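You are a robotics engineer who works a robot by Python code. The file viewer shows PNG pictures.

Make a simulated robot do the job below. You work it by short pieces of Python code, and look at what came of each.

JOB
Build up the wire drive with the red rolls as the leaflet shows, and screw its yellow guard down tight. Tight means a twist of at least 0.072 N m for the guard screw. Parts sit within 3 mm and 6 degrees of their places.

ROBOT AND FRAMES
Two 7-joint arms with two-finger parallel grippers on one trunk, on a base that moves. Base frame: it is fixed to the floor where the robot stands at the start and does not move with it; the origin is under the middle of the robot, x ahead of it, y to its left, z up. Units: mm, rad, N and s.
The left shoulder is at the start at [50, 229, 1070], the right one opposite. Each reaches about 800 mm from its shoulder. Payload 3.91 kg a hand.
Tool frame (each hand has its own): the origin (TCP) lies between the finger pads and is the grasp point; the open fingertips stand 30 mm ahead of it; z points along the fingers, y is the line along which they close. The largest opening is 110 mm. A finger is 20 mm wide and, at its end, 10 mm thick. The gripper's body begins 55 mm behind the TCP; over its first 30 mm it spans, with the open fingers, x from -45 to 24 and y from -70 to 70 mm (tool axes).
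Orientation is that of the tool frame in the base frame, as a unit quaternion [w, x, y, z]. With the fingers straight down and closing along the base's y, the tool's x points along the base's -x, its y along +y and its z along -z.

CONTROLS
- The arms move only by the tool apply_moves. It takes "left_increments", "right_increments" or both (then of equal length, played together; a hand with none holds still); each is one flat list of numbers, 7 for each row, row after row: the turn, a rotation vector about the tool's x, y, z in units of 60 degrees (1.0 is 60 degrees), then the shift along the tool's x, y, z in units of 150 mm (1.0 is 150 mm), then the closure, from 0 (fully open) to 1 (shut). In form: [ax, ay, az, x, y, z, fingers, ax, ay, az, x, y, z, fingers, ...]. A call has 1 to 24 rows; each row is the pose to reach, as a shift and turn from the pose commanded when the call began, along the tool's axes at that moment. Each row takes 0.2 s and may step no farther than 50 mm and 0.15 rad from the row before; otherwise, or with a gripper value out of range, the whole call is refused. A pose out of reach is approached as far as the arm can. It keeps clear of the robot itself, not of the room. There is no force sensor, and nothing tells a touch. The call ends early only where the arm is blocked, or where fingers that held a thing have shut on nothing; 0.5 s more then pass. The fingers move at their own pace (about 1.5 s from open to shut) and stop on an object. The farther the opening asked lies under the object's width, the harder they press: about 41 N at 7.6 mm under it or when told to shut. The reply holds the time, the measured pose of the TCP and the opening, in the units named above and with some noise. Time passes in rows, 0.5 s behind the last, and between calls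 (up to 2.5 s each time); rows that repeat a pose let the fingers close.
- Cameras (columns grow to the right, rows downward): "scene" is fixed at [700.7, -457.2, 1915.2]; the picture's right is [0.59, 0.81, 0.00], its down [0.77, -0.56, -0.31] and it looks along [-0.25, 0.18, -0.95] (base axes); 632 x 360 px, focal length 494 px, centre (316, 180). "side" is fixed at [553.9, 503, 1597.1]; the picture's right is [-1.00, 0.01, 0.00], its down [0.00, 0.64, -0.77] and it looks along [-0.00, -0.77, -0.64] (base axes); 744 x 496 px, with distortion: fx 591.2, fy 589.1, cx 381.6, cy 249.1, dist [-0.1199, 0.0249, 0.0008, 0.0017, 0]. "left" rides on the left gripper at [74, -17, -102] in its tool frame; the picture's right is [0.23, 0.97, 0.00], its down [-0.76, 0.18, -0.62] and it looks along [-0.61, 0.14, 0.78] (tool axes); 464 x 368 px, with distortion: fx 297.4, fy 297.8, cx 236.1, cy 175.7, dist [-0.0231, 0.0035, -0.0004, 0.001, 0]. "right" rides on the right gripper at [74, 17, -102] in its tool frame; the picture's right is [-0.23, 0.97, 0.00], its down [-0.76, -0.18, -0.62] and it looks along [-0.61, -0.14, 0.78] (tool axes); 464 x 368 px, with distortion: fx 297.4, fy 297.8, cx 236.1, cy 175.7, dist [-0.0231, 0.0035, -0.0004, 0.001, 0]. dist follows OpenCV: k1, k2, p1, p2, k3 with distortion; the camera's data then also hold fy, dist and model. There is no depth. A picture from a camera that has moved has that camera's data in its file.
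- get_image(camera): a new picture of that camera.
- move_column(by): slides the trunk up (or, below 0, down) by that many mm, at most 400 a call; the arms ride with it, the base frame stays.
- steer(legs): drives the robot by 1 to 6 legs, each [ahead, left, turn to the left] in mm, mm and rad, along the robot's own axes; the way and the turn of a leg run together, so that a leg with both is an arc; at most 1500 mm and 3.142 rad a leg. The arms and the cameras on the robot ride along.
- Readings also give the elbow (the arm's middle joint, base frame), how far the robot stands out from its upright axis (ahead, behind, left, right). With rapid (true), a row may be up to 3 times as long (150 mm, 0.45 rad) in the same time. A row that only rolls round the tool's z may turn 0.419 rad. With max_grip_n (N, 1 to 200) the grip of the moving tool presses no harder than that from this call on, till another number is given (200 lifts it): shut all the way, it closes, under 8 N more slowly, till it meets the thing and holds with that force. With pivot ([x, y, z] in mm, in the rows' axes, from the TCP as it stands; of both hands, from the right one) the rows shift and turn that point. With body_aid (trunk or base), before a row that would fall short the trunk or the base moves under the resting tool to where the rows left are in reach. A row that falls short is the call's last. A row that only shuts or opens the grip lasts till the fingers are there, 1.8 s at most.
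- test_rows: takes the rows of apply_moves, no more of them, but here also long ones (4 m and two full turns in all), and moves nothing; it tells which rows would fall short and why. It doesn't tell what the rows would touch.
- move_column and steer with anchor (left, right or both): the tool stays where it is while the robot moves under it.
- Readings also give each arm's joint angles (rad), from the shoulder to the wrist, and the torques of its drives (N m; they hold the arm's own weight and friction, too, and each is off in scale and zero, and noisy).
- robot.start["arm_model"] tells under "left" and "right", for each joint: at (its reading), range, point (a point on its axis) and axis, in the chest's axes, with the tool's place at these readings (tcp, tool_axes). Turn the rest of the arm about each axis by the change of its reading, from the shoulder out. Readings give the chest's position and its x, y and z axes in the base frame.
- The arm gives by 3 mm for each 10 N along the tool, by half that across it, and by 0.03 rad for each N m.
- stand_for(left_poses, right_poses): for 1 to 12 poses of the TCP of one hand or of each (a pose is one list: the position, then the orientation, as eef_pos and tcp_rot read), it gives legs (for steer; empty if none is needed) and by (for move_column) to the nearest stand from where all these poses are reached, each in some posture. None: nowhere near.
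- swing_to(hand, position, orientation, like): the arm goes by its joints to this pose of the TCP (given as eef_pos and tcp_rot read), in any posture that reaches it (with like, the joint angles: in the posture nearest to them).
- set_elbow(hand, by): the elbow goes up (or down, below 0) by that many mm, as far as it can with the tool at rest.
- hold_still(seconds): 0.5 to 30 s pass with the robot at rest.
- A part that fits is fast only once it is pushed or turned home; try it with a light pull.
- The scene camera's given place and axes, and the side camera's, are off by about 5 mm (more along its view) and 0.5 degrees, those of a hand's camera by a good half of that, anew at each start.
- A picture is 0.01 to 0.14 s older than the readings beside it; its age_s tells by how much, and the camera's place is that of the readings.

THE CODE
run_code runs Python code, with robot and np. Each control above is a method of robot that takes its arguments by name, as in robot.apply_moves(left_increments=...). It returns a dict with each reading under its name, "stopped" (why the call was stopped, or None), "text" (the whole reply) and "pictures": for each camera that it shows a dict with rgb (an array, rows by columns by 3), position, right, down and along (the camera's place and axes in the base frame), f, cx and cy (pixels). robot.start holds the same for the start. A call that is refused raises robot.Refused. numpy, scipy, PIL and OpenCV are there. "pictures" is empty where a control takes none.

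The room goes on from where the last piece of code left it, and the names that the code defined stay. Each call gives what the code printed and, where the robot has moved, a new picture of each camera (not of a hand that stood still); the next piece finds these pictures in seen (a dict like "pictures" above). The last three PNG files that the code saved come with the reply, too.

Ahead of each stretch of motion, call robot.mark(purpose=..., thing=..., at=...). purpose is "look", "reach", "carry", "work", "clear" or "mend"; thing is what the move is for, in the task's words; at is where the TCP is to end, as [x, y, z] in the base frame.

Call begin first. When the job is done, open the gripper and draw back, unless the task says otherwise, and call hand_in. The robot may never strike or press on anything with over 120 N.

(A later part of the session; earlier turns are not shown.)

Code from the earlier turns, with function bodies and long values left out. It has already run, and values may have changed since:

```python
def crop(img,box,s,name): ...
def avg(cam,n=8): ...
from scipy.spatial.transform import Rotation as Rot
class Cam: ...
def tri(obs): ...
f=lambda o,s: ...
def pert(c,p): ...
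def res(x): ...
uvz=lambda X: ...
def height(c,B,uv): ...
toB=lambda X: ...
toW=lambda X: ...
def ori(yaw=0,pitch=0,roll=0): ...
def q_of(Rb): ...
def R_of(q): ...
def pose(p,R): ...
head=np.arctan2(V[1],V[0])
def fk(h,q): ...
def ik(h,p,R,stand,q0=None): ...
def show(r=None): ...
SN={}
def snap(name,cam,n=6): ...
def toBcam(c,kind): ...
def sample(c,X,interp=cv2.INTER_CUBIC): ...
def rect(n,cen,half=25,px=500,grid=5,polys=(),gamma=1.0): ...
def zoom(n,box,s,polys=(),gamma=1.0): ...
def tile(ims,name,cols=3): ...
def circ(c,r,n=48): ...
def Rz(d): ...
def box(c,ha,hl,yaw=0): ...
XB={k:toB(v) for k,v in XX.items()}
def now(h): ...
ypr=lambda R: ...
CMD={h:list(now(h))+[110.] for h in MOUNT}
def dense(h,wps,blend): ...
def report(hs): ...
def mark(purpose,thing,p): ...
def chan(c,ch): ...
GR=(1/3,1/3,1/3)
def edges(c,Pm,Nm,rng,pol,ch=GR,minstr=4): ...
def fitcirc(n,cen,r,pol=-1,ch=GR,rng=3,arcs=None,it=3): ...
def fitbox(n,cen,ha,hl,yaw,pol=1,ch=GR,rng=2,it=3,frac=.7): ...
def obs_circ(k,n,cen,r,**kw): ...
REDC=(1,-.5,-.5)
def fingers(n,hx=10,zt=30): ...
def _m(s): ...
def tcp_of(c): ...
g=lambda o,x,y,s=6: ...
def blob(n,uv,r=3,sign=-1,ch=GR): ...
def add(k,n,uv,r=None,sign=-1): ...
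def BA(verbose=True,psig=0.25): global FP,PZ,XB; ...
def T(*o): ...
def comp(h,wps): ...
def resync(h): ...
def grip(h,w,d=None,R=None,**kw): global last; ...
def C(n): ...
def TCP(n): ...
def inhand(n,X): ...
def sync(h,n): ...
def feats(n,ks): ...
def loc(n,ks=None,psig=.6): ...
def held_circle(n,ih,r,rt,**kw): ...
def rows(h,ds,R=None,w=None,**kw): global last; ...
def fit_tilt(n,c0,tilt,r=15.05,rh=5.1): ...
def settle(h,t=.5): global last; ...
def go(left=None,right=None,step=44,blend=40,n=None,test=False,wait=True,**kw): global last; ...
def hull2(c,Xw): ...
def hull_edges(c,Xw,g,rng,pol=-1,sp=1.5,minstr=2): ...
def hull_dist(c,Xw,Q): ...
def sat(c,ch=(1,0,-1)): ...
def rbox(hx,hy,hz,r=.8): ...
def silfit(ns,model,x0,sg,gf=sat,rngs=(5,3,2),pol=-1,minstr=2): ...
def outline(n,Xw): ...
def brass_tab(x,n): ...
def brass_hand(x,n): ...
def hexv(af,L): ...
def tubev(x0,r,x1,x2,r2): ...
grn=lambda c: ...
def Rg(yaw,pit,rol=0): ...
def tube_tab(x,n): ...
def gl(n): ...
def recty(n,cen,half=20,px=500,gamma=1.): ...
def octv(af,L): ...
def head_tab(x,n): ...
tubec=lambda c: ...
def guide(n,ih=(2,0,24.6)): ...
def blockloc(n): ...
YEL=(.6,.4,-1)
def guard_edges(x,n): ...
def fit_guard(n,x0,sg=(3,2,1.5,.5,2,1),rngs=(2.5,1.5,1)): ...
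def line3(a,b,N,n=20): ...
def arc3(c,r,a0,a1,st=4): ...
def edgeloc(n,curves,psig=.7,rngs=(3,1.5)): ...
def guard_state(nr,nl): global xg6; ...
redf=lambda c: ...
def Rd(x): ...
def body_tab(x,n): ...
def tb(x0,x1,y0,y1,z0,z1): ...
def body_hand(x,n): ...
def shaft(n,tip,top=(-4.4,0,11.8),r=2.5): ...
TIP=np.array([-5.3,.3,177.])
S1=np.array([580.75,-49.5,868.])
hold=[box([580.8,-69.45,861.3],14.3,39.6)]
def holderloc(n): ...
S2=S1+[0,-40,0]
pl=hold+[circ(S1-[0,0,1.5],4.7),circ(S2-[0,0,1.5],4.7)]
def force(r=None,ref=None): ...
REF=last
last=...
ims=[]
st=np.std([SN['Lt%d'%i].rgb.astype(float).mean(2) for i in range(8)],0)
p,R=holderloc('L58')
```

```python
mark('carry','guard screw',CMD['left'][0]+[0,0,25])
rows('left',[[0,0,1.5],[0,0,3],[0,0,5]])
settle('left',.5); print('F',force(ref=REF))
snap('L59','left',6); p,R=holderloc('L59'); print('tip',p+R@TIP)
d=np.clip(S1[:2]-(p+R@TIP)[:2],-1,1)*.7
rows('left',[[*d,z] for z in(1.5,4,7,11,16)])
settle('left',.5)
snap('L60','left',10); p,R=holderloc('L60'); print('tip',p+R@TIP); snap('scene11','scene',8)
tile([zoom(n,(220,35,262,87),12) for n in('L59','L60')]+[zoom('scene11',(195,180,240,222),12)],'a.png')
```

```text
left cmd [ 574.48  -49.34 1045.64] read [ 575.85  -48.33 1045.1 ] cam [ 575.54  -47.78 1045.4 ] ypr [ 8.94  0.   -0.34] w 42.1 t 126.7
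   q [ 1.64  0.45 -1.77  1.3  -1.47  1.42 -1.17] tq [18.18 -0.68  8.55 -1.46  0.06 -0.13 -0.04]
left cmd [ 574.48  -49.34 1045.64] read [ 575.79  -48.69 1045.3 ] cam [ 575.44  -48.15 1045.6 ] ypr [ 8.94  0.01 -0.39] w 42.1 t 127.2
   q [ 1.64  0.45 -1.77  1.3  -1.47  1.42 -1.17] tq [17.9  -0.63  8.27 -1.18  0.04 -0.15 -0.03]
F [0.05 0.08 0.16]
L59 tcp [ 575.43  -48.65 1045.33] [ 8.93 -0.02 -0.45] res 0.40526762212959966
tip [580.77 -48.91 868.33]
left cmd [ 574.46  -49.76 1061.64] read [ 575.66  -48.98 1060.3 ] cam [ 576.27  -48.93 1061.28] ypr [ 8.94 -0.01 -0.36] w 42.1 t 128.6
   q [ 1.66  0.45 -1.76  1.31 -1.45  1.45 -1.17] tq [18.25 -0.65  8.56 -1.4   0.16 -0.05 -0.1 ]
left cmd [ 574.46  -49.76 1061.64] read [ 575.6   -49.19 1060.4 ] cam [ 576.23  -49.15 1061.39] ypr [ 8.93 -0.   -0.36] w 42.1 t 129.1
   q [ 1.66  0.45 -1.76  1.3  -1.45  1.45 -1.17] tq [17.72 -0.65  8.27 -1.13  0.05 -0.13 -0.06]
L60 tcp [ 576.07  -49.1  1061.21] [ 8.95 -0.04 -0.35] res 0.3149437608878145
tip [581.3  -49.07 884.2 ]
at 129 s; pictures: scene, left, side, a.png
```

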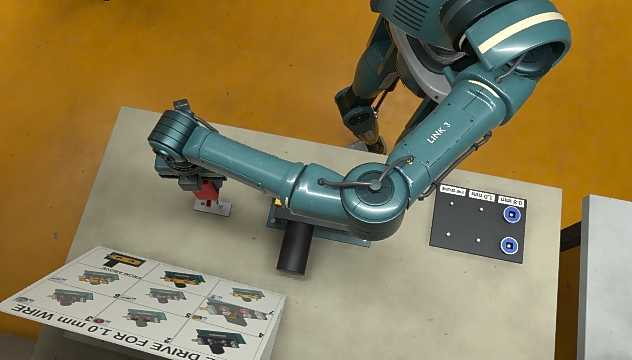

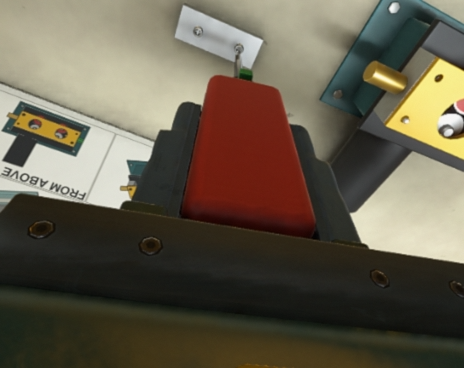

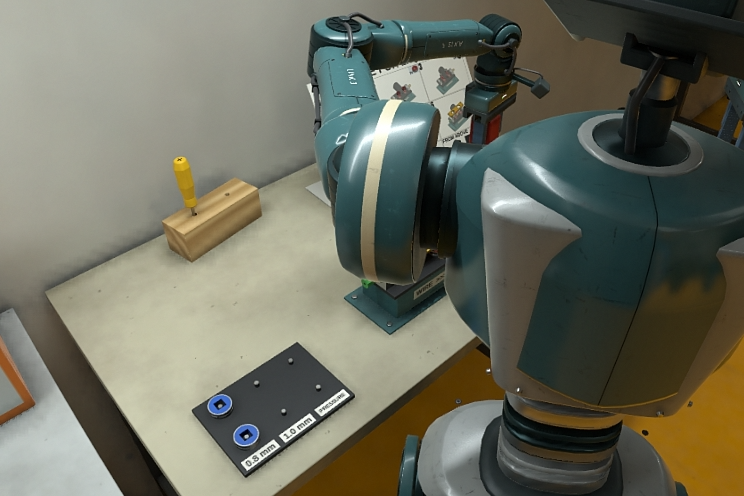

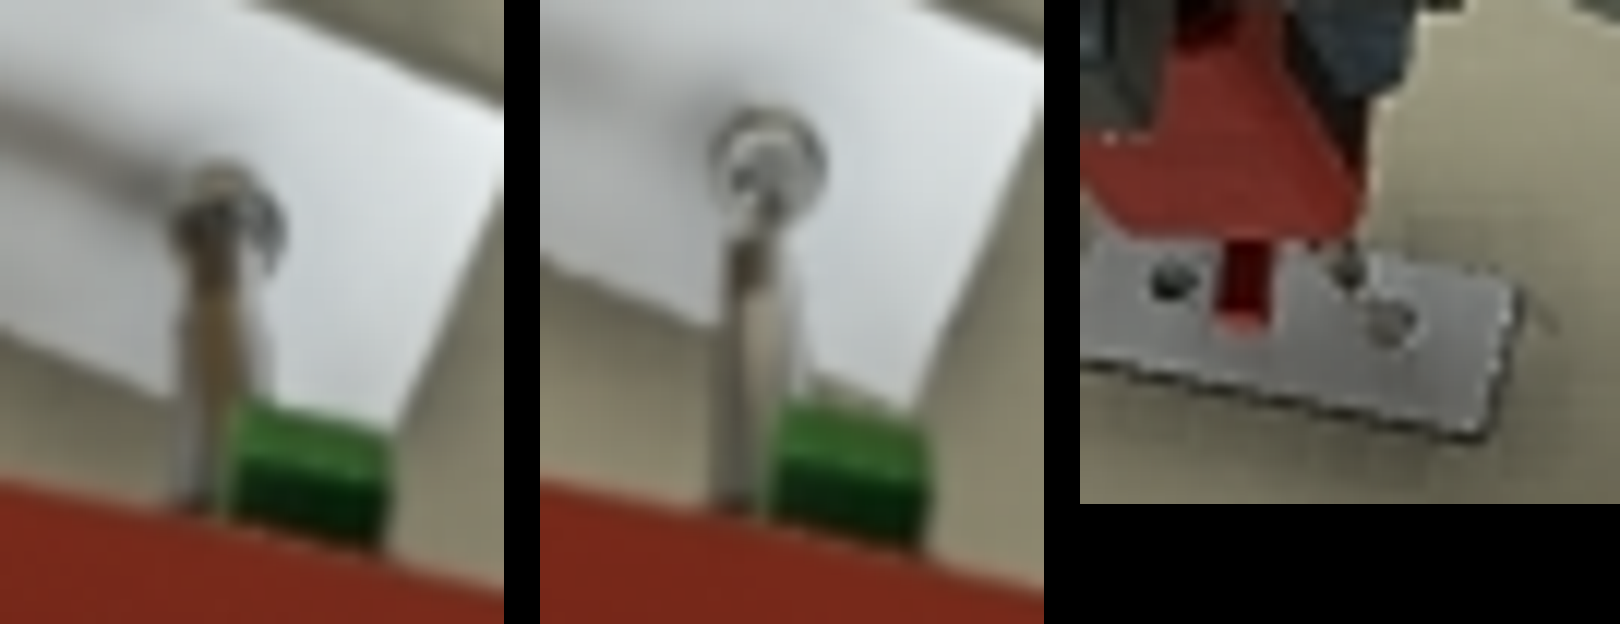

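```python
st=(172,285,-42,1261)
for h,p_,y in (('left',[931.5,306,1033],9),('left',[931.5,306,1115],9),('left',[554,254,1150],9),('left',[518,85,1130],9),('right',[581,-89.5,892],-90),('right',[559,255,990],-90),('right',[523,85,990],-90)):
    print(h,p_,y,*ik(h,p_,ori(y),st))
p=CMD['left'][0]
w=[(p+[0,15,100],None,None),([620,200,1165],ori(2),None),([639,358,1160],ori(-5),None)]
go(w,test=True)
mark('clear','screwdriver',w[-1][0])
go(w,wait=False)
cp=toB(last['chest position']); h0=np.degrees(np.arctan2(last['chest axes'][0][1],last['chest axes'][0][0])-head); print(cp,h0)
dth=np.radians(-42-h0); d=(Rz(h0).T@np.r_[np.array([172,285])-cp[:2],0])[:2]
leg=(Rz(np.degrees(dth/2)).T@np.r_[d,0])[:2]/(np.sin(dth/2)/(dth/2))
mark('reach','guard screw',[342,-190,1169])
last=robot.steer(legs=[[float(leg[0]),float(leg[1]),float(dth)]]); print(last['stopped'])
last=robot.hold_still(seconds=.7); show(); resync('left'); resync('right')
```

```text
left [931.5, 306, 1033] 9 [ 1.52  0.9  -1.64  0.75 -1.51  1.48 -2.4 ] 0.0 [ 671.16  453.92 1250.04]
left [931.5, 306, 1115] 9 [ 1.74  0.89 -1.76  0.75 -1.46  1.61 -2.4 ] 0.0 [ 669.84  453.5  1291.93]
left [554, 254, 1150] 9 [ 2.06  1.16 -1.78  2.37 -1.26  1.6  -1.05] 0.0 [ 641.97  541.16 1324.74]
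left [518, 85, 1130] 9 [ 1.94  0.53 -1.8   1.95 -1.28  1.43 -0.89] 0.0 [ 649.56  352.85 1357.34]
right [581, -89.5, 892] -90 [ 1.24 -0.02 -1.6   0.77  1.35 -1.32  1.66] 0.0 [ 290.56  -95.43 1160.  ]
right [559, 255, 990] -90 [ 1.27 -0.4  -1.57  1.26  1.26 -1.53  2.49] 18.4 [ 346.02    7.99 1177.5 ]
right [523, 85, 990] -90 [ 1.51 -0.01 -1.76  1.5  -1.62  1.38 -0.79] 0.0 [ 300.4  -108.86 1237.31]
14 every row is in reach
left cmd [ 639.  358. 1160.] read [ 639.57  357.62 1158.7 ] cam [ 638.75  358.88 1160.49] ypr [-5.01 -0.21  0.22] w 42.1 t 132.2
   q [ 2.06  1.83 -1.64  2.29 -1.39  1.96 -1.75] tq [ 3.04 -4.54  6.82 -1.55  0.   -0.06 -0.08]
[ 151.93  330.03 1263.4 ] -55.91541649270463
None
left [ 638.68  427.92 1160.1 ] yaw,pitch,roll [ 8.83 -0.4   0.1 ] w 42.1 q [ 2.06  1.83 -1.64  2.29 -1.39  1.96 -1.75] tq [ 3.56 -4.95  6.76 -1.3   0.05 -0.14 -0.06]
right [ 338.3  -190.04 1171.3 ] yaw,pitch,roll [-132.89   -0.      0.  ] w 69.6 q [ 1.96  0.91 -1.76  1.83 -1.31  1.63 -0.66] tq [10.82 -1.91  6.66 -1.69  0.03 -0.09 -0.04]
chest [ 172.93  284.31 1263.6 ] stopped None t 134.3
at 134 s; pictures: scene, right, left, side
```

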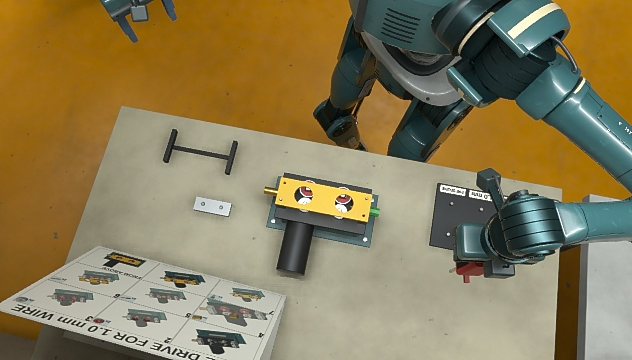

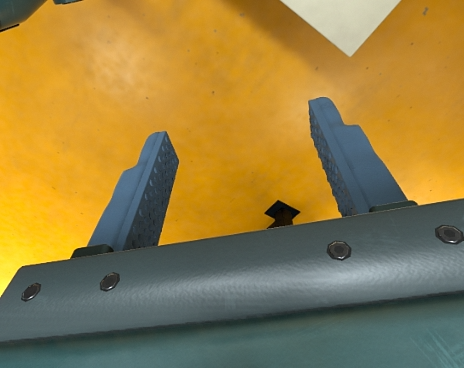

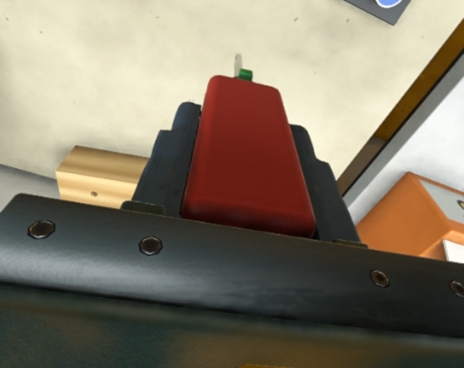

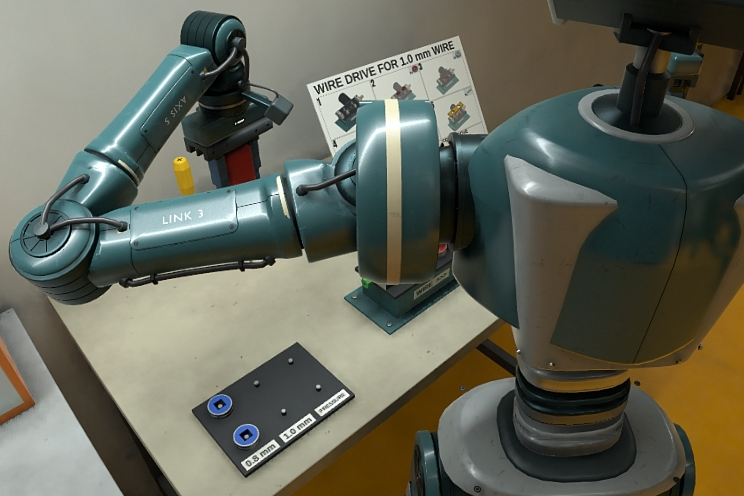

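```python
def test(h,ps):
    p0,R0_,_=CMD[h]; rw=[]
    for p,R in ps: rw+=list(Rot.from_matrix(R0_.T@R).as_rotvec()/np.radians(60))+list(R0_.T@(np.array(p)-p0)/150)+[.5]
    print(robot.test_rows(**{h+'_increments':[float(x) for x in rw]})['text'])
R=ori(-90)
test('right',[([581,-49.5,930],R),([581,-49.5,892],R),([575,-30,1010],R),([559,255,1010],R),([559,255,985],R)])
test('right',[([581,-89.5,930],R),([581,-89.5,892],R),([575,-60,1010],R),([523,85,1010],R),([523,85,985],R)])
st=(172.9,284.3,-42.1,1263)
for tilt in (0,10,20):
  for q0 in ([1.6,-.3,-1.8,1.2,-1.5,1.4,-.5],[2.0,-.3,-2.3,1.2,-.9,1.2,-.5]):
    print(tilt,*ik('right',[559,255,990],ori(-90,-tilt),st,q0))
```

```text
right hand would fall short: row 4, 5 (row 4: joint 2 at its end (1 is at the shoulder); short by 33.0 mm and 0.0 rad; no clear posture reaches the last pose from here; it does with the base 71.0 mm ahead and 71.0 to the left; it does with the tool turned by [0.175, -0.192, 0.0] rad about the base axes; with body_aid the robot looks for a place from which the rows are in reach)
every row is in reach
0 [ 1.26 -0.4  -1.57  1.26 -1.89  1.53 -0.65] 18.8 [ 345.9     7.47 1177.24]
0 [ 1.26 -0.4  -1.57  1.26 -1.89  1.53 -0.65] 18.8 [ 345.9     7.47 1177.24]
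10 [ 1.27 -0.4  -1.57  1.19 -1.75  1.44 -0.72] 1.2 [ 346.98    6.49 1181.87]
10 [ 1.27 -0.4  -1.57  1.19 -1.75  1.44 -0.72] 1.2 [ 346.98    6.49 1181.87]
20 [ 1.29 -0.33 -1.6   1.22 -1.59  1.28 -0.79] 0.0 [ 340.78  -16.33 1184.07]
20 [ 1.29 -0.33 -1.6   1.22 -1.59  1.28 -0.79] 0.0 [ 340.78  -16.33 1184.06]
at 134 s; pictures: scene, side
```

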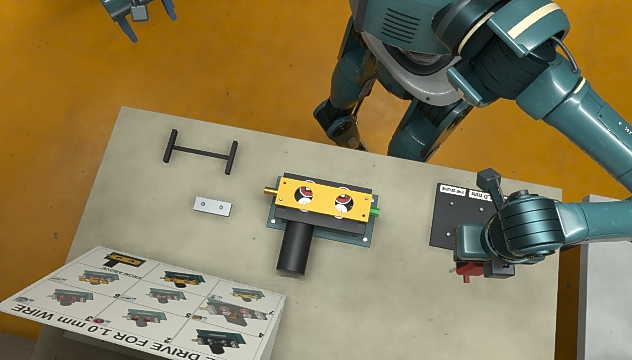

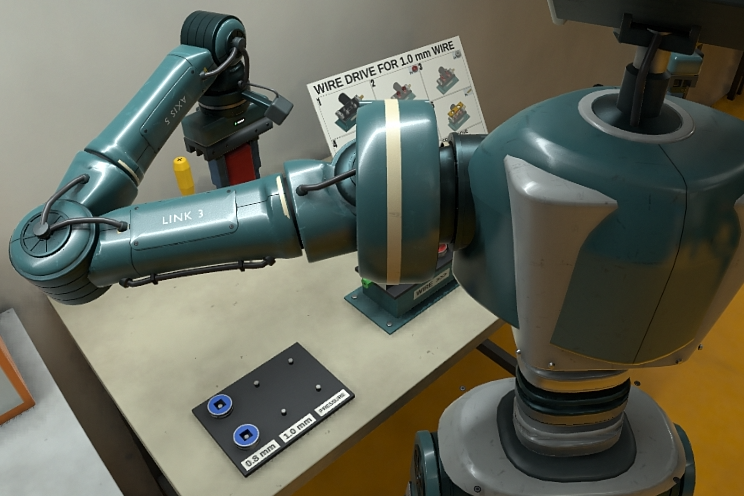

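```python
Rt=ori(-90,-20); GP=np.array([-6,0,27.8]); off=-Rt@GP
test('right',[(np.array(q)+off,Rt) for q in([581,-49.5,900],[581,-49.5,865],[575,-30,1000],[559,255,1000],[559,255,955])])
tg=np.array([580.75,-89.5,903])
w=[(tg+[-15,-8,60],ori(-90),20),(tg,None,20)]
mark('reach','guard screw',tg)
go(right=w)
snap('R11','right',8)
zoom('R11',(170,30,330,180),6,[hold[0]]+[circ(S-[0,0,dz],4.2) for S in(S1,S2) for dz in(2.5,)]).save('a.png')
```

```text
every row is in reach
right cmd [580.75 -89.5  903.  ] read [579.31 -90.59 903.3 ] cam [579.77 -90.82 903.48] ypr [-90.38  -0.05  -0.16] w 19.6 t 137.6
   q [ 1.36 -0.03 -1.85  0.79 -1.53  1.23 -1.46] tq [15.22 -0.54  4.55 -0.4   0.07 -0.07 -0.04]
at 138 s; pictures: scene, right, side, a.png
```

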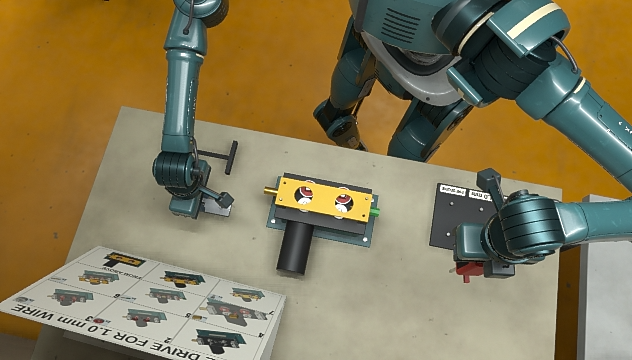

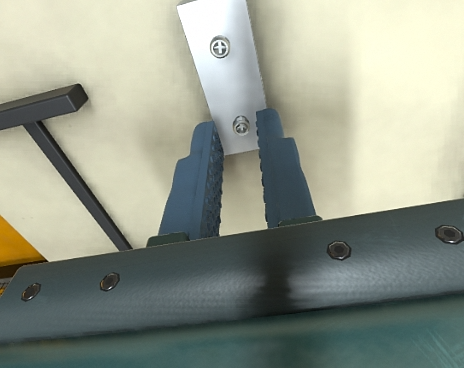

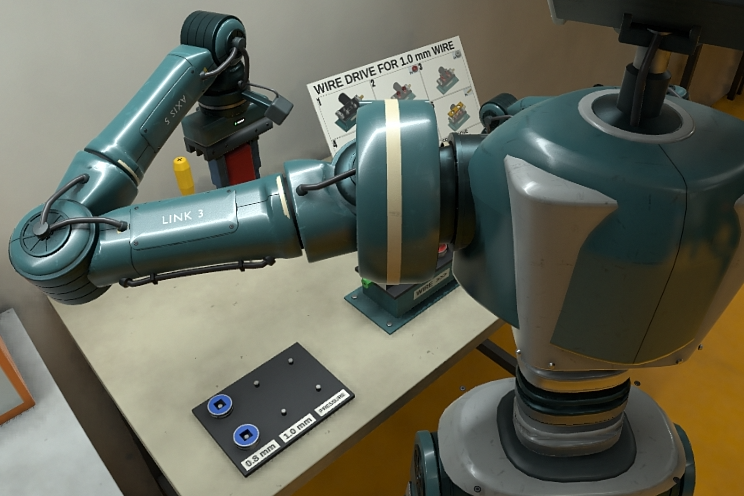

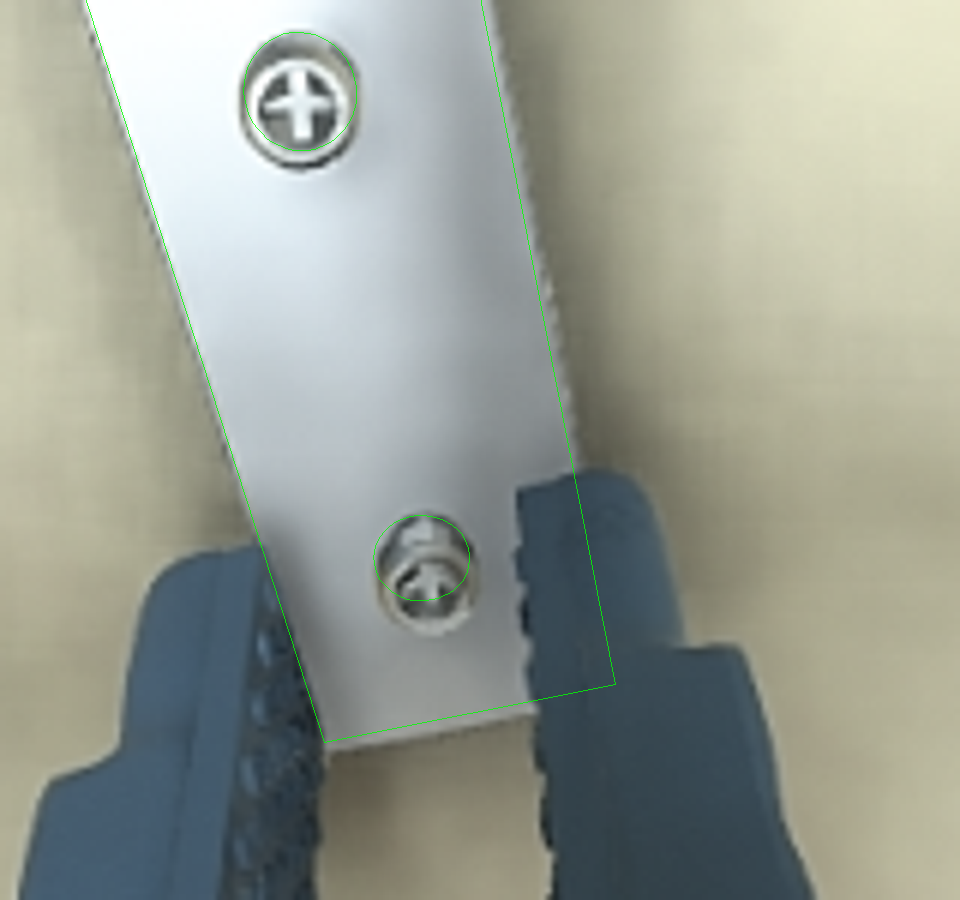

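```python
HCH=(-.6,0,1)
hv=[(line3([566.1,-35,861.3],[566.1,-80,861.3],[-1,0,0]),-1,HCH),(line3([595.4,-38,861.3],[595.4,-78,861.3],[1,0,0]),-1,HCH),(line3([570,-109.2,861.3],[584,-109.2,861.3],[0,-1,0]),-1,HCH),(line3([567,-29.7,861.3],[573,-29.7,861.3],[0,1,0],8),-1,HCH)]
edgeloc('R11',hv)
z6=f((170,30),6); c=C('R11')
for z_ in (866,867,868,869,870): print(z_,c.onz(z6(301,107),z_),c.onz(z6(431,594),z_))
def screwm(top,a=(0,0,1),hh=4,L=14,rh=4.25,rs=2.5):
    a=np.array(a,float); return [circ(top,rh-.4),circ(np.array(top)-a*hh,rh),circ(np.array(top)-a*(hh+L),rs)]
pl2=hold+screwm(S1+[0,0,.7])[:2]+screwm(S2+[0,0,.7])[:2]
tile([zoom('R11',(222,108,260,146),14,pl2),zoom('R11',(222,108,260,146),14),zoom('R11',(201,28,239,66),14,pl2)],'a.png')
tile([zoom('side0',(462,200,502,232),20,pl2)],'b.png')
```

```text
numpy/_core/fromnumeric.py:3860: RuntimeWarning: Mean of empty slice.
  return _methods._mean(a, axis=axis, dtype=dtype,
numpy/_core/_methods.py:144: RuntimeWarning: invalid value encountered in scalar divide
  ret = ret.dtype.type(ret / rcount)
R11 tcp [579.43 -89.98 903.01] [-90.41  -0.09  -0.17] res [(20, np.float64(-0.02)), (20, np.float64(-0.04)), (20, np.float64(0.02)), (0, np.float64(nan))]
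866 [580.32 -49.4  866.  ] [580.53 -91.69 866.  ]
867 [580.44 -49.14 867.  ] [580.64 -91.13 867.  ]
868 [580.56 -48.89 868.  ] [580.76 -90.57 868.  ]
869 [580.68 -48.64 869.  ] [580.88 -90.02 869.  ]
870 [580.8  -48.39 870.  ] [581.   -89.46 870.  ]
at 138 s; pictures: a.png, b.png
```

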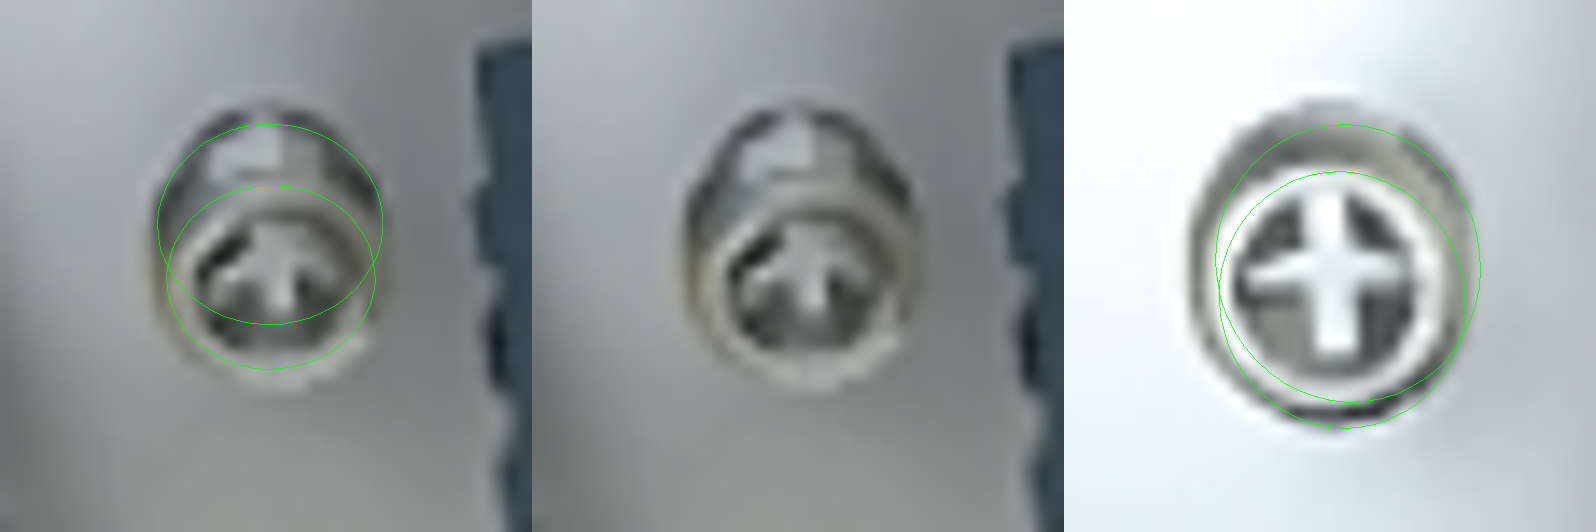

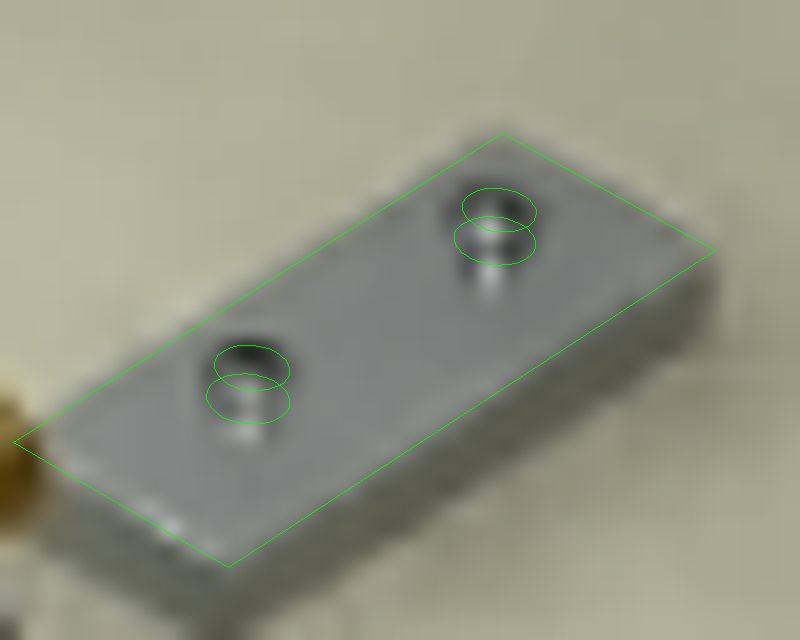

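```python
sync('right','R11'); p=CMD['right'][0]; d=np.array([580.75,-89.5])-p[:2]
mark('reach','guard screw',[580.75,-89.5,892.5])
rows('right',[[*d,z] for z in(-3,-8,-10.4)])
grip('right',0,max_grip_n=25)
settle('right')
hv=hv[:2]
snap('R12','right',8)
zoom('R12',(190,20,300,170),6).save('a.png')
```

```text
right cmd [580.75 -89.5  892.61] read [581.76 -89.72 894.2 ] cam [582.11 -90.75 892.74] ypr [-90.33  -0.09  -0.18] w 19.6 t 138.6
   q [ 1.33 -0.05 -1.85  0.74 -1.53  1.22 -1.49] tq [14.72 -1.44  4.63 -0.58  0.08 -0.1  -0.07]
right cmd [580.75 -89.5  892.61] read [582.1  -89.36 894.1 ] cam [582.37 -90.36 892.63] ypr [-90.36  -0.1   -0.21] w 8.3 t 139.6
   q [ 1.33 -0.05 -1.85  0.73 -1.53  1.22 -1.49] tq [14.51 -1.21  4.44 -0.44  0.03 -0.08 -0.05]
right cmd [580.75 -89.5  892.61] read [582.61 -89.69 893.5 ] cam [582.46 -90.07 893.11] ypr [-90.37  -0.05  -0.26] w 8.3 t 140.1
   q [ 1.33 -0.05 -1.85  0.73 -1.53  1.22 -1.49] tq [14.47 -1.    4.14 -0.18  0.02 -0.07 -0.04]
at 140 s; pictures: scene, right, side, a.png
```

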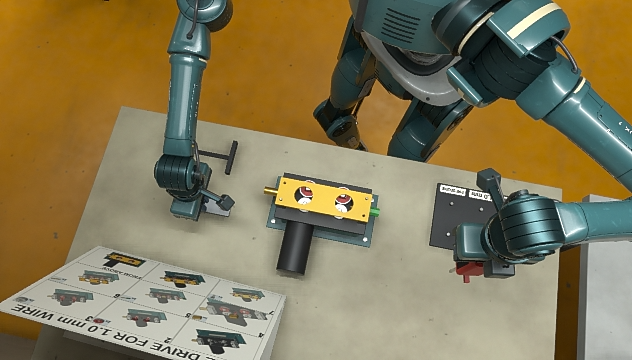

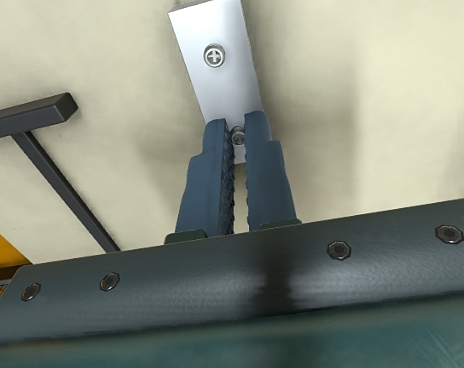

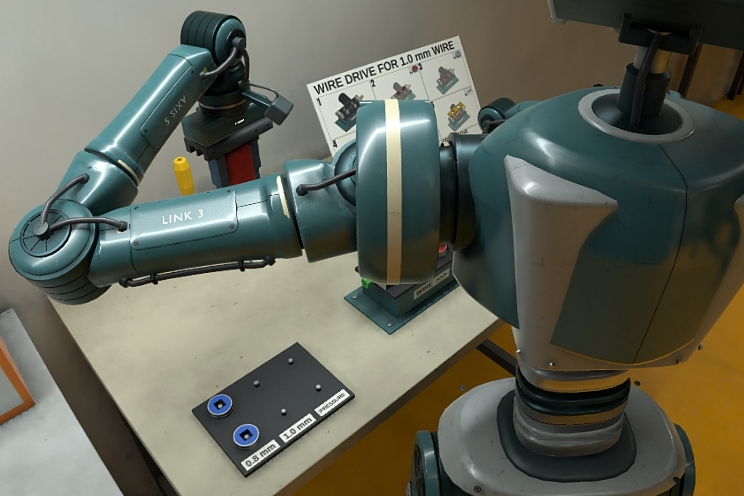

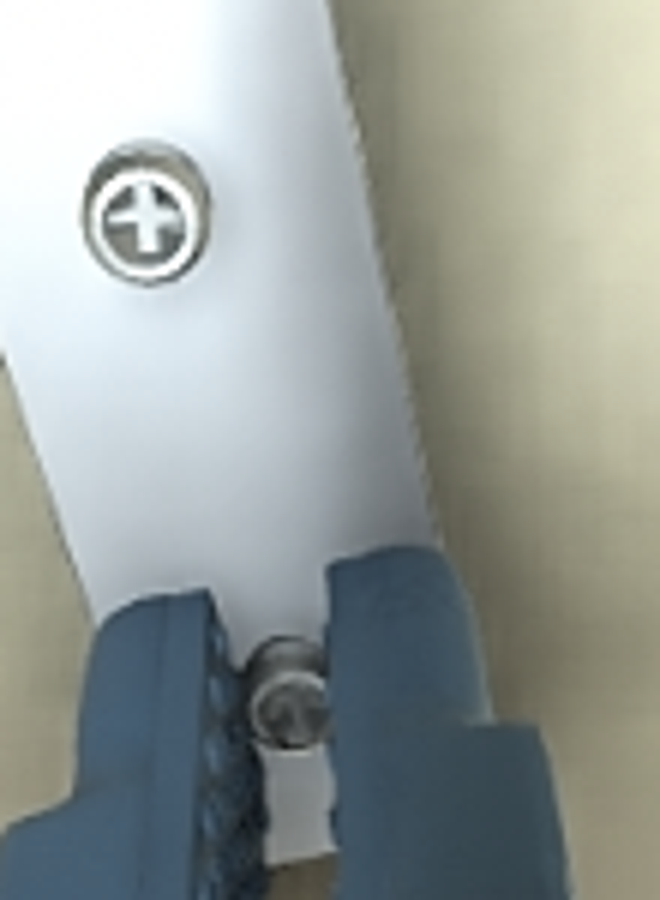

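```python
hv=[(line3([566.1,-35,861.3],[566.1,-72,861.3],[-1,0,0]),-1,HCH),(line3([595.4,-38,861.3],[595.4,-72,861.3],[1,0,0]),-1,HCH),(line3([575,-109.2,861.3],[580,-109.2,861.3],[0,-1,0],8),-1,HCH),(line3([567,-29.7,861.3],[580,-29.7,861.3],[0,1,0],8),-1,GR)]
edgeloc('R12',hv); sync('right','R12'); p=CMD['right'][0]; dv=np.clip(580.75-p[0],-1,1)*.7
HO=np.array([522.8,85.6,948.2]); HI=np.array([559.0,255.4,948.2])
tg=HO+[0,0,46]
mark('carry','guard screw',tg)
go(right=[(p+[dv,0,3],None,None),(p+[dv,0,45],None,None),([555,-10,1005],ori(-90),None),(tg+[3,-10,14],None,None),(tg,None,None)],blend=20,step=32)
snap('R13','right',10); snap('side12','side',8); snap('scene12','scene',8)
p,R=TCP('R13'); top=p+R@[.3,0,23.8]
tile([zoom('R13',(150,20,350,200),4,[circ(HO,2.8)]),zoom('R13',(215,100,265,150),14,screwm(top,hh=4.5)+[circ(HO,2.8)]),zoom('R13',(215,100,265,150),14,gamma=.7)],'a.png')
```

```text
R12 tcp [581.41 -89.58 893.06] [-90.4   -0.06  -0.28] res [(20, np.float64(0.05)), (20, np.float64(-0.01)), (8, np.float64(0.01)), (6, np.float64(-0.02))]
right cmd [522.8  85.6 994.2] read [522.1   85.12 993.7 ] cam [522.31  83.98 992.95] ypr [-89.81   0.1   -0.08] w 8.3 t 143.0
   q [ 1.57 -0.02 -1.83  1.5  -1.55  1.32 -0.79] tq [12.19  0.3   6.76 -0.31  0.04 -0.08 -0.09]
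at 143 s; pictures: scene, right, side
```

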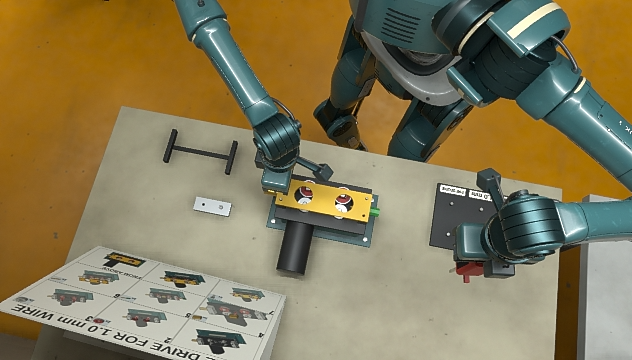

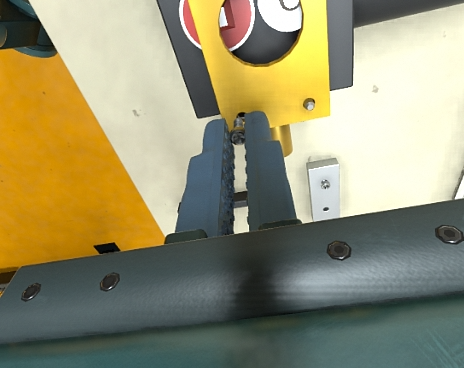

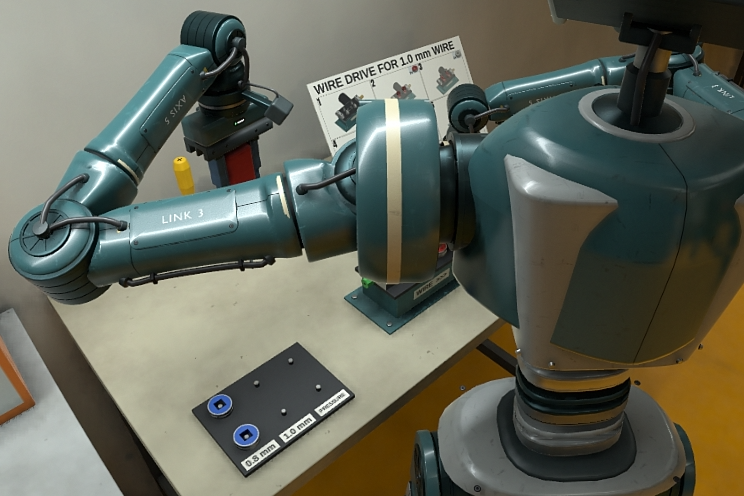

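```python
GC=np.array([540.9,170.5,948.2])
gv_out=[(line3(GC+[-28.8,-88,0],GC+[-28.8,-45,0],[-1,0,0]),-1,YEL),(line3(GC+[28.8,-92,0],GC+[28.8,-35,0],[1,0,0]),-1,YEL),(line3(GC+[-2,-94.7,0],GC+[26,-94.7,0],[0,-1,0]),-1,YEL),(arc3(XB['roll2'],16.35,-70,0),-1,REDC),(arc3(XB['prs2'],15.05,-170,-95),-1,GR),(line3([491.8,82,920.4],[491.8,125,920.4],[-1,0,0]),1,GR)]
edgeloc('R13',gv_out)
p,R=TCP('R13'); top=p+R@[.3,0,23.8]
print('top in hand',inhand('R13',C('R13').onz(np.array([238.7,138.3]),top[2])))
tile([zoom('R13',(220,103,260,150),16,screwm(top,hh=4.5)+[circ(HO,2.8)],gamma=.7),zoom('R13',(220,103,260,150),16,gamma=.7)],'b.png')
```

```text
R13 tcp [520.89  84.46 992.23] [-89.86   0.09  -0.05] res [(20, np.float64(-0.0)), (18, np.float64(0.1)), (20, np.float64(-0.06)), (18, np.float64(-0.02)), (19, np.float64(0.1)), (20, np.float64(0.06))]
top in hand [ 0.92  0.07 23.8 ]
at 143 s; pictures: b.png
```

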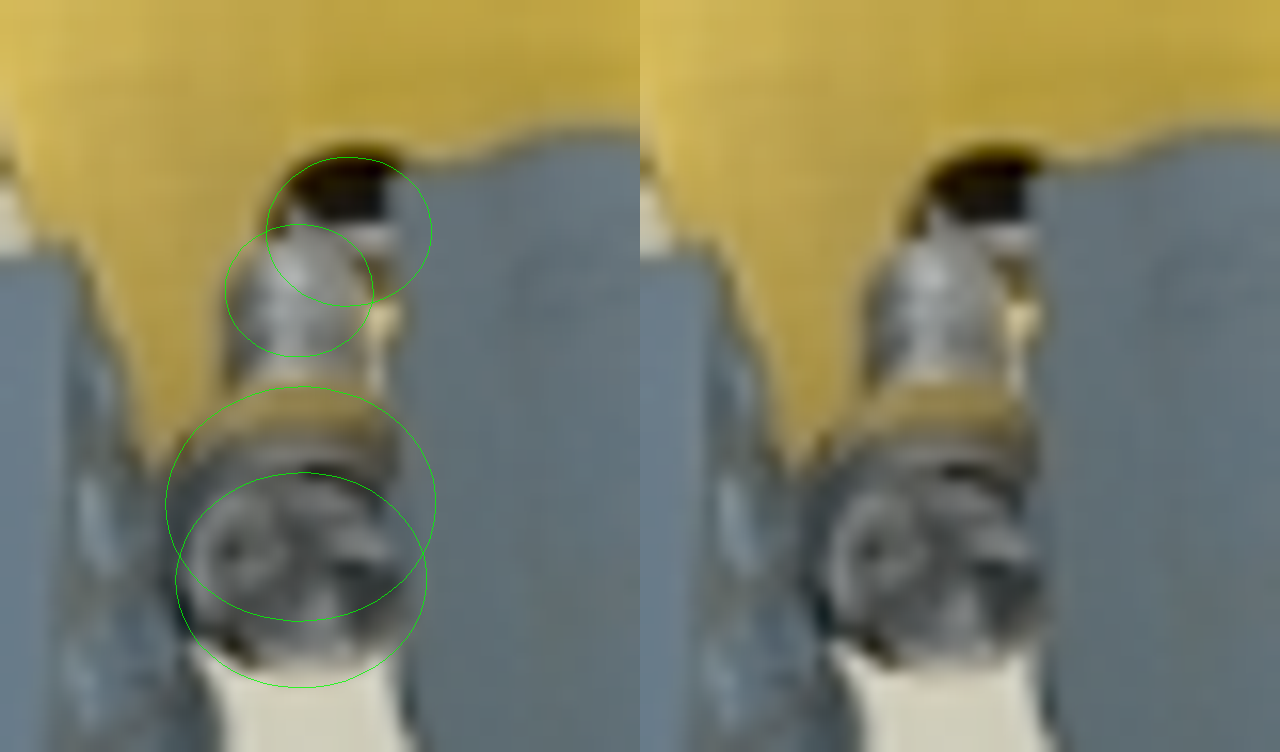

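```python
sync('right','R13'); REFR=last
rows('right',[[1.5,.7,-.3]])
settle('right')
snap('R14','right',10); edgeloc('R14',gv_out); p,R=TCP('R14'); top=p+R@[.6,0,23.8]; print('tip',p+R@[.6,0,41.7])
tile([zoom('R14',(220,103,260,150),16,screwm(top,hh=4.2,L=13.7)+[circ(HO,2.8)],gamma=.7),zoom('R14',(220,103,260,150),16,gamma=.7)],'b.png')
```

```text
right cmd [522.39  85.16 991.93] read [524.86  85.15 993.5 ] cam [523.65  85.11 992.97] ypr [-89.79   0.12  -0.03] w 8.3 t 143.5
   q [ 1.57 -0.03 -1.83  1.49 -1.55  1.32 -0.79] tq [11.86 -0.62  6.49 -0.48  0.05 -0.02 -0.05]
right cmd [522.39  85.16 991.93] read [524.71  85.43 993.5 ] cam [523.55  85.41 992.95] ypr [-89.77   0.11  -0.02] w 8.3 t 144.0
   q [ 1.57 -0.03 -1.83  1.49 -1.55  1.32 -0.79] tq [12.5  -0.15  6.62 -0.19  0.05 -0.08  0.01]
R14 tcp [523.01  84.8  992.06] [-89.83   0.12  -0.  ] res [(18, np.float64(-0.01)), (18, np.float64(0.15)), (20, np.float64(-0.07)), (18, np.float64(-0.02)), (19, np.float64(0.14)), (20, np.float64(0.01))]
tip [523.    85.31 950.36]
at 144 s; pictures: scene, side, b.png
```

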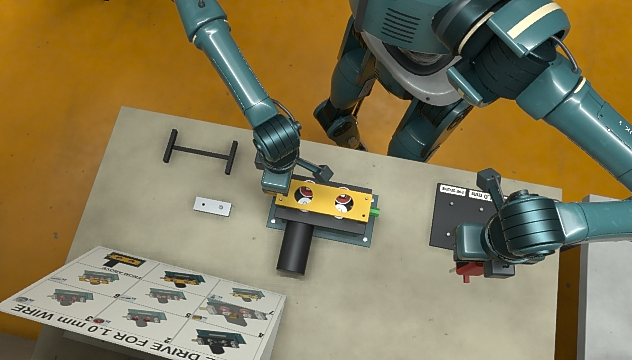

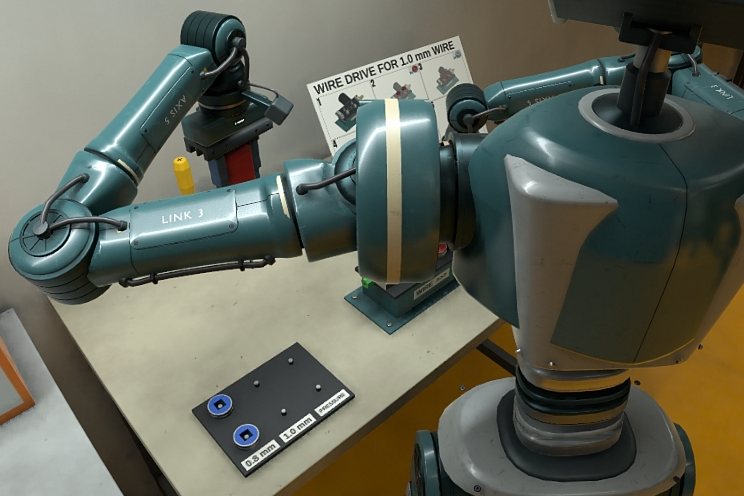

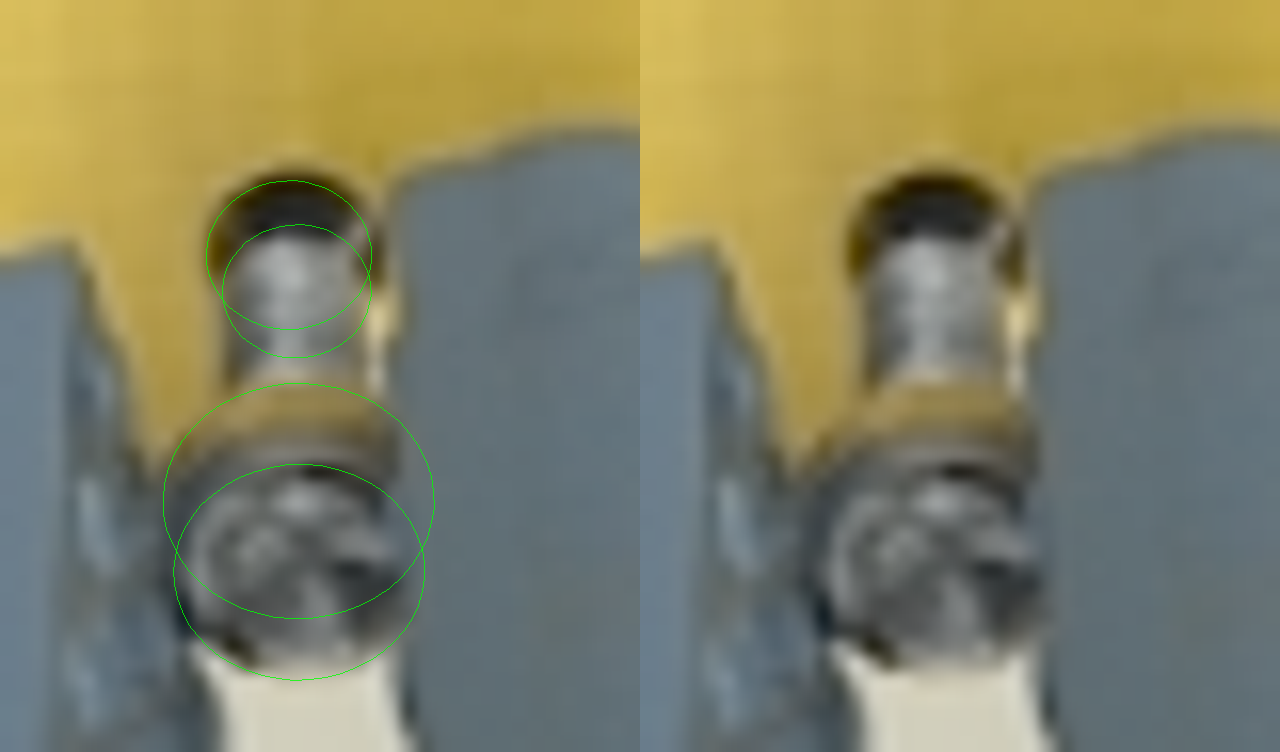

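```python
rows('right',[[-.2,.4,z] for z in(-1,-2.5,-5)])
settle('right')
snap('R15','right',8); edgeloc('R15',gv_out); p,R=TCP('R15'); top=p+R@[.6,0,23.8]; print('tip',p+R@[.6,0,41.7])
tile([zoom('R15',(220,103,260,150),14,screwm(top,hh=4.2,L=13.7)+[circ(HO,2.8)],gamma=.7),zoom('R15',(220,103,260,150),14,gamma=.7)],'b.png')
```

```text
right cmd [522.19  85.56 986.93] read [522.47  86.83 987.7 ] cam [523.12  86.19 988.1 ] ypr [-89.81   0.07  -0.06] w 8.3 t 145.0
   q [ 1.56 -0.03 -1.83  1.49 -1.56  1.31 -0.79] tq [12.08 -0.46  6.55 -0.33  0.05 -0.05 -0.06]
right cmd [522.19  85.56 986.93] read [522.46  86.97 987.9 ] cam [523.12  86.37 988.18] ypr [-89.8    0.04  -0.06] w 8.3 t 145.5
   q [ 1.56 -0.03 -1.83  1.49 -1.56  1.31 -0.79] tq [12.5  -0.14  6.57 -0.16  0.04 -0.1  -0.03]
R15 tcp [522.61  86.07 987.03] [-89.79   0.04  -0.12] res [(17, np.float64(0.19)), (19, np.float64(0.01)), (19, np.float64(0.0)), (18, np.float64(0.12)), (19, np.float64(-0.05)), (20, np.float64(-0.05))]
tip [522.52  86.64 945.33]
at 146 s; pictures: scene, right, side, b.png
```

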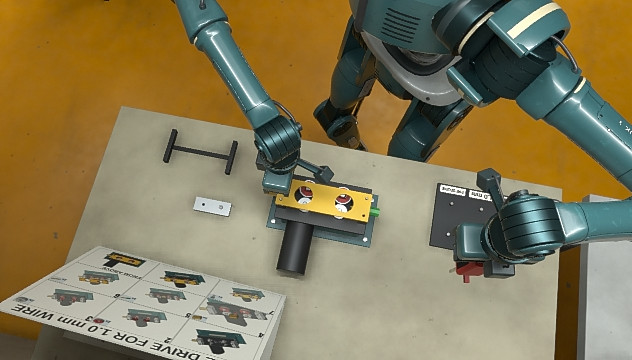

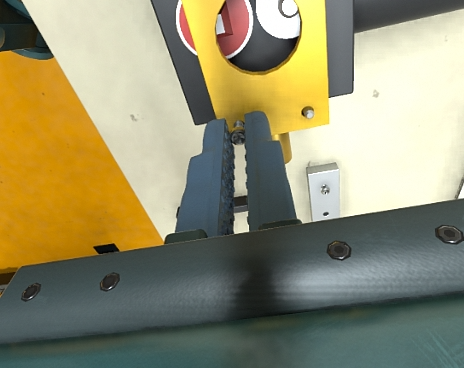

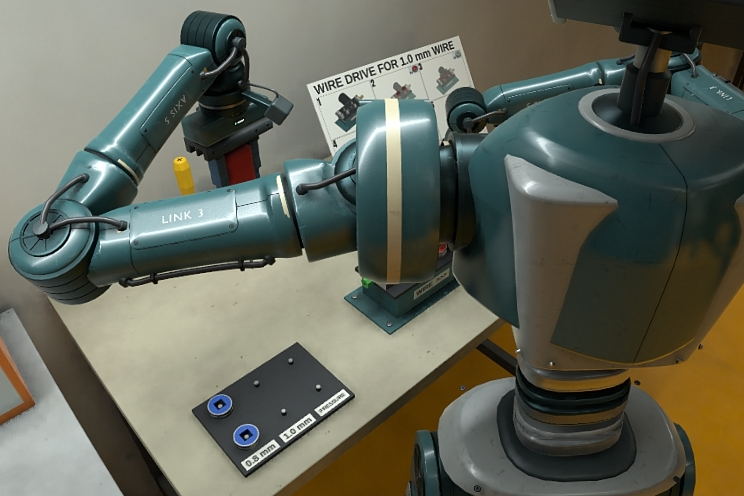

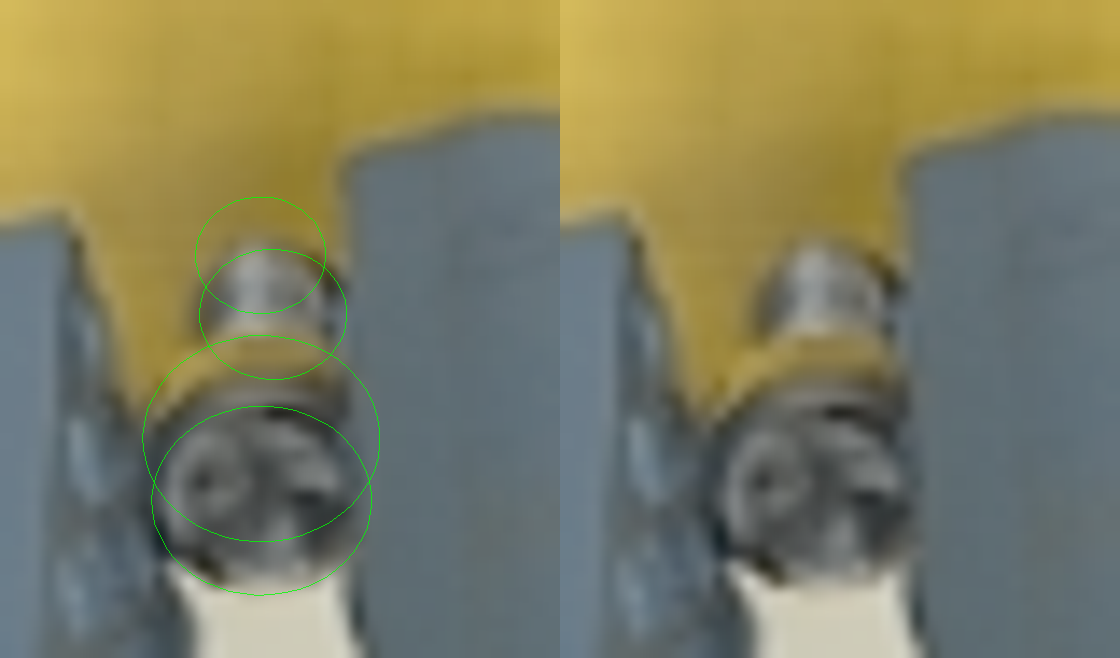

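```python
REFR=last; zprev=p[2]
for i in range(3):
    rows('right',[[0,-.4 if i==0 else 0,-1.3],[0,-.4 if i==0 else 0,-2.7]])
    n='R16_%d'%i; snap(n,'right',4); edgeloc(n,gv_out); p,R=TCP(n); dq=last['right_joint torques'][0]-REFR['right_joint torques'][0]
    print('sank',zprev-p[2],'dq',dq)
    if dq<-1.0 or zprev-p[2]<1.8: break
    zprev=p[2]
top=p+R@[.6,0,23.8]; print(top)
tile([zoom(n,(220,103,260,150),14,screwm(top,hh=4.2,L=13.7)+[circ(HO,2.8)],gamma=.7),zoom(n,(220,103,260,150),14,gamma=.7)],'b.png')
```

```text
right cmd [522.19  85.16 984.23] read [523.1   86.78 983.9 ] cam [523.39  86.09 985.09] ypr [-89.87   0.22  -0.02] w 8.3 t 146.2
   q [ 1.55 -0.04 -1.84  1.48 -1.56  1.31 -0.79] tq [11.84 -0.6   6.67 -0.28  0.01 -0.13 -0.06]
R16_0 tcp [522.87  86.16 985.04] [-89.84   0.22  -0.1 ] res [(16, np.float64(0.18)), (19, np.float64(-0.08)), (20, np.float64(-0.02)), (18, np.float64(0.06)), (19, np.float64(-0.06)), (20, np.float64(-0.09))]
sank 1.9905392333005238 dq -0.6600000000000001
right cmd [522.19  85.16 981.53] read [523.34  86.15 982.4 ] cam [523.34  84.74 982.87] ypr [-89.73   0.12  -0.06] w 8.3 t 147.0
   q [ 1.55 -0.04 -1.84  1.48 -1.57  1.3  -0.79] tq [11.92 -0.34  6.35 -0.49  0.   -0.15 -0.07]
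R16_1 tcp [523.29  85.94 982.47] [-89.72   0.08  -0.13] res [(15, np.float64(0.16)), (19, np.float64(-0.05)), (20, np.float64(-0.05)), (18, np.float64(0.08)), (19, np.float64(-0.06)), (20, np.float64(-0.1))]
sank 2.569274373787266 dq -0.5800000000000001
right cmd [522.19  85.16 978.83] read [523.73  85.11 980.7 ] cam [522.82  86.6  981.09] ypr [-89.79   0.18   0.13] w 8.3 t 147.7
   q [ 1.55 -0.04 -1.84  1.48 -1.57  1.3  -0.79] tq [11.68  0.05  6.45 -0.25  0.16 -0.19 -0.08]
R16_2 tcp [522.92  85.61 980.01] [-89.78   0.2    0.08] res [(15, np.float64(0.25)), (19, np.float64(0.0)), (20, np.float64(0.0)), (18, np.float64(0.07)), (19, np.float64(-0.09)), (20, np.float64(-0.11))]
sank 2.4606974949186906 dq -0.8200000000000003
[522.95  86.12 956.21]
at 148 s; pictures: scene, right, side, b.png
```

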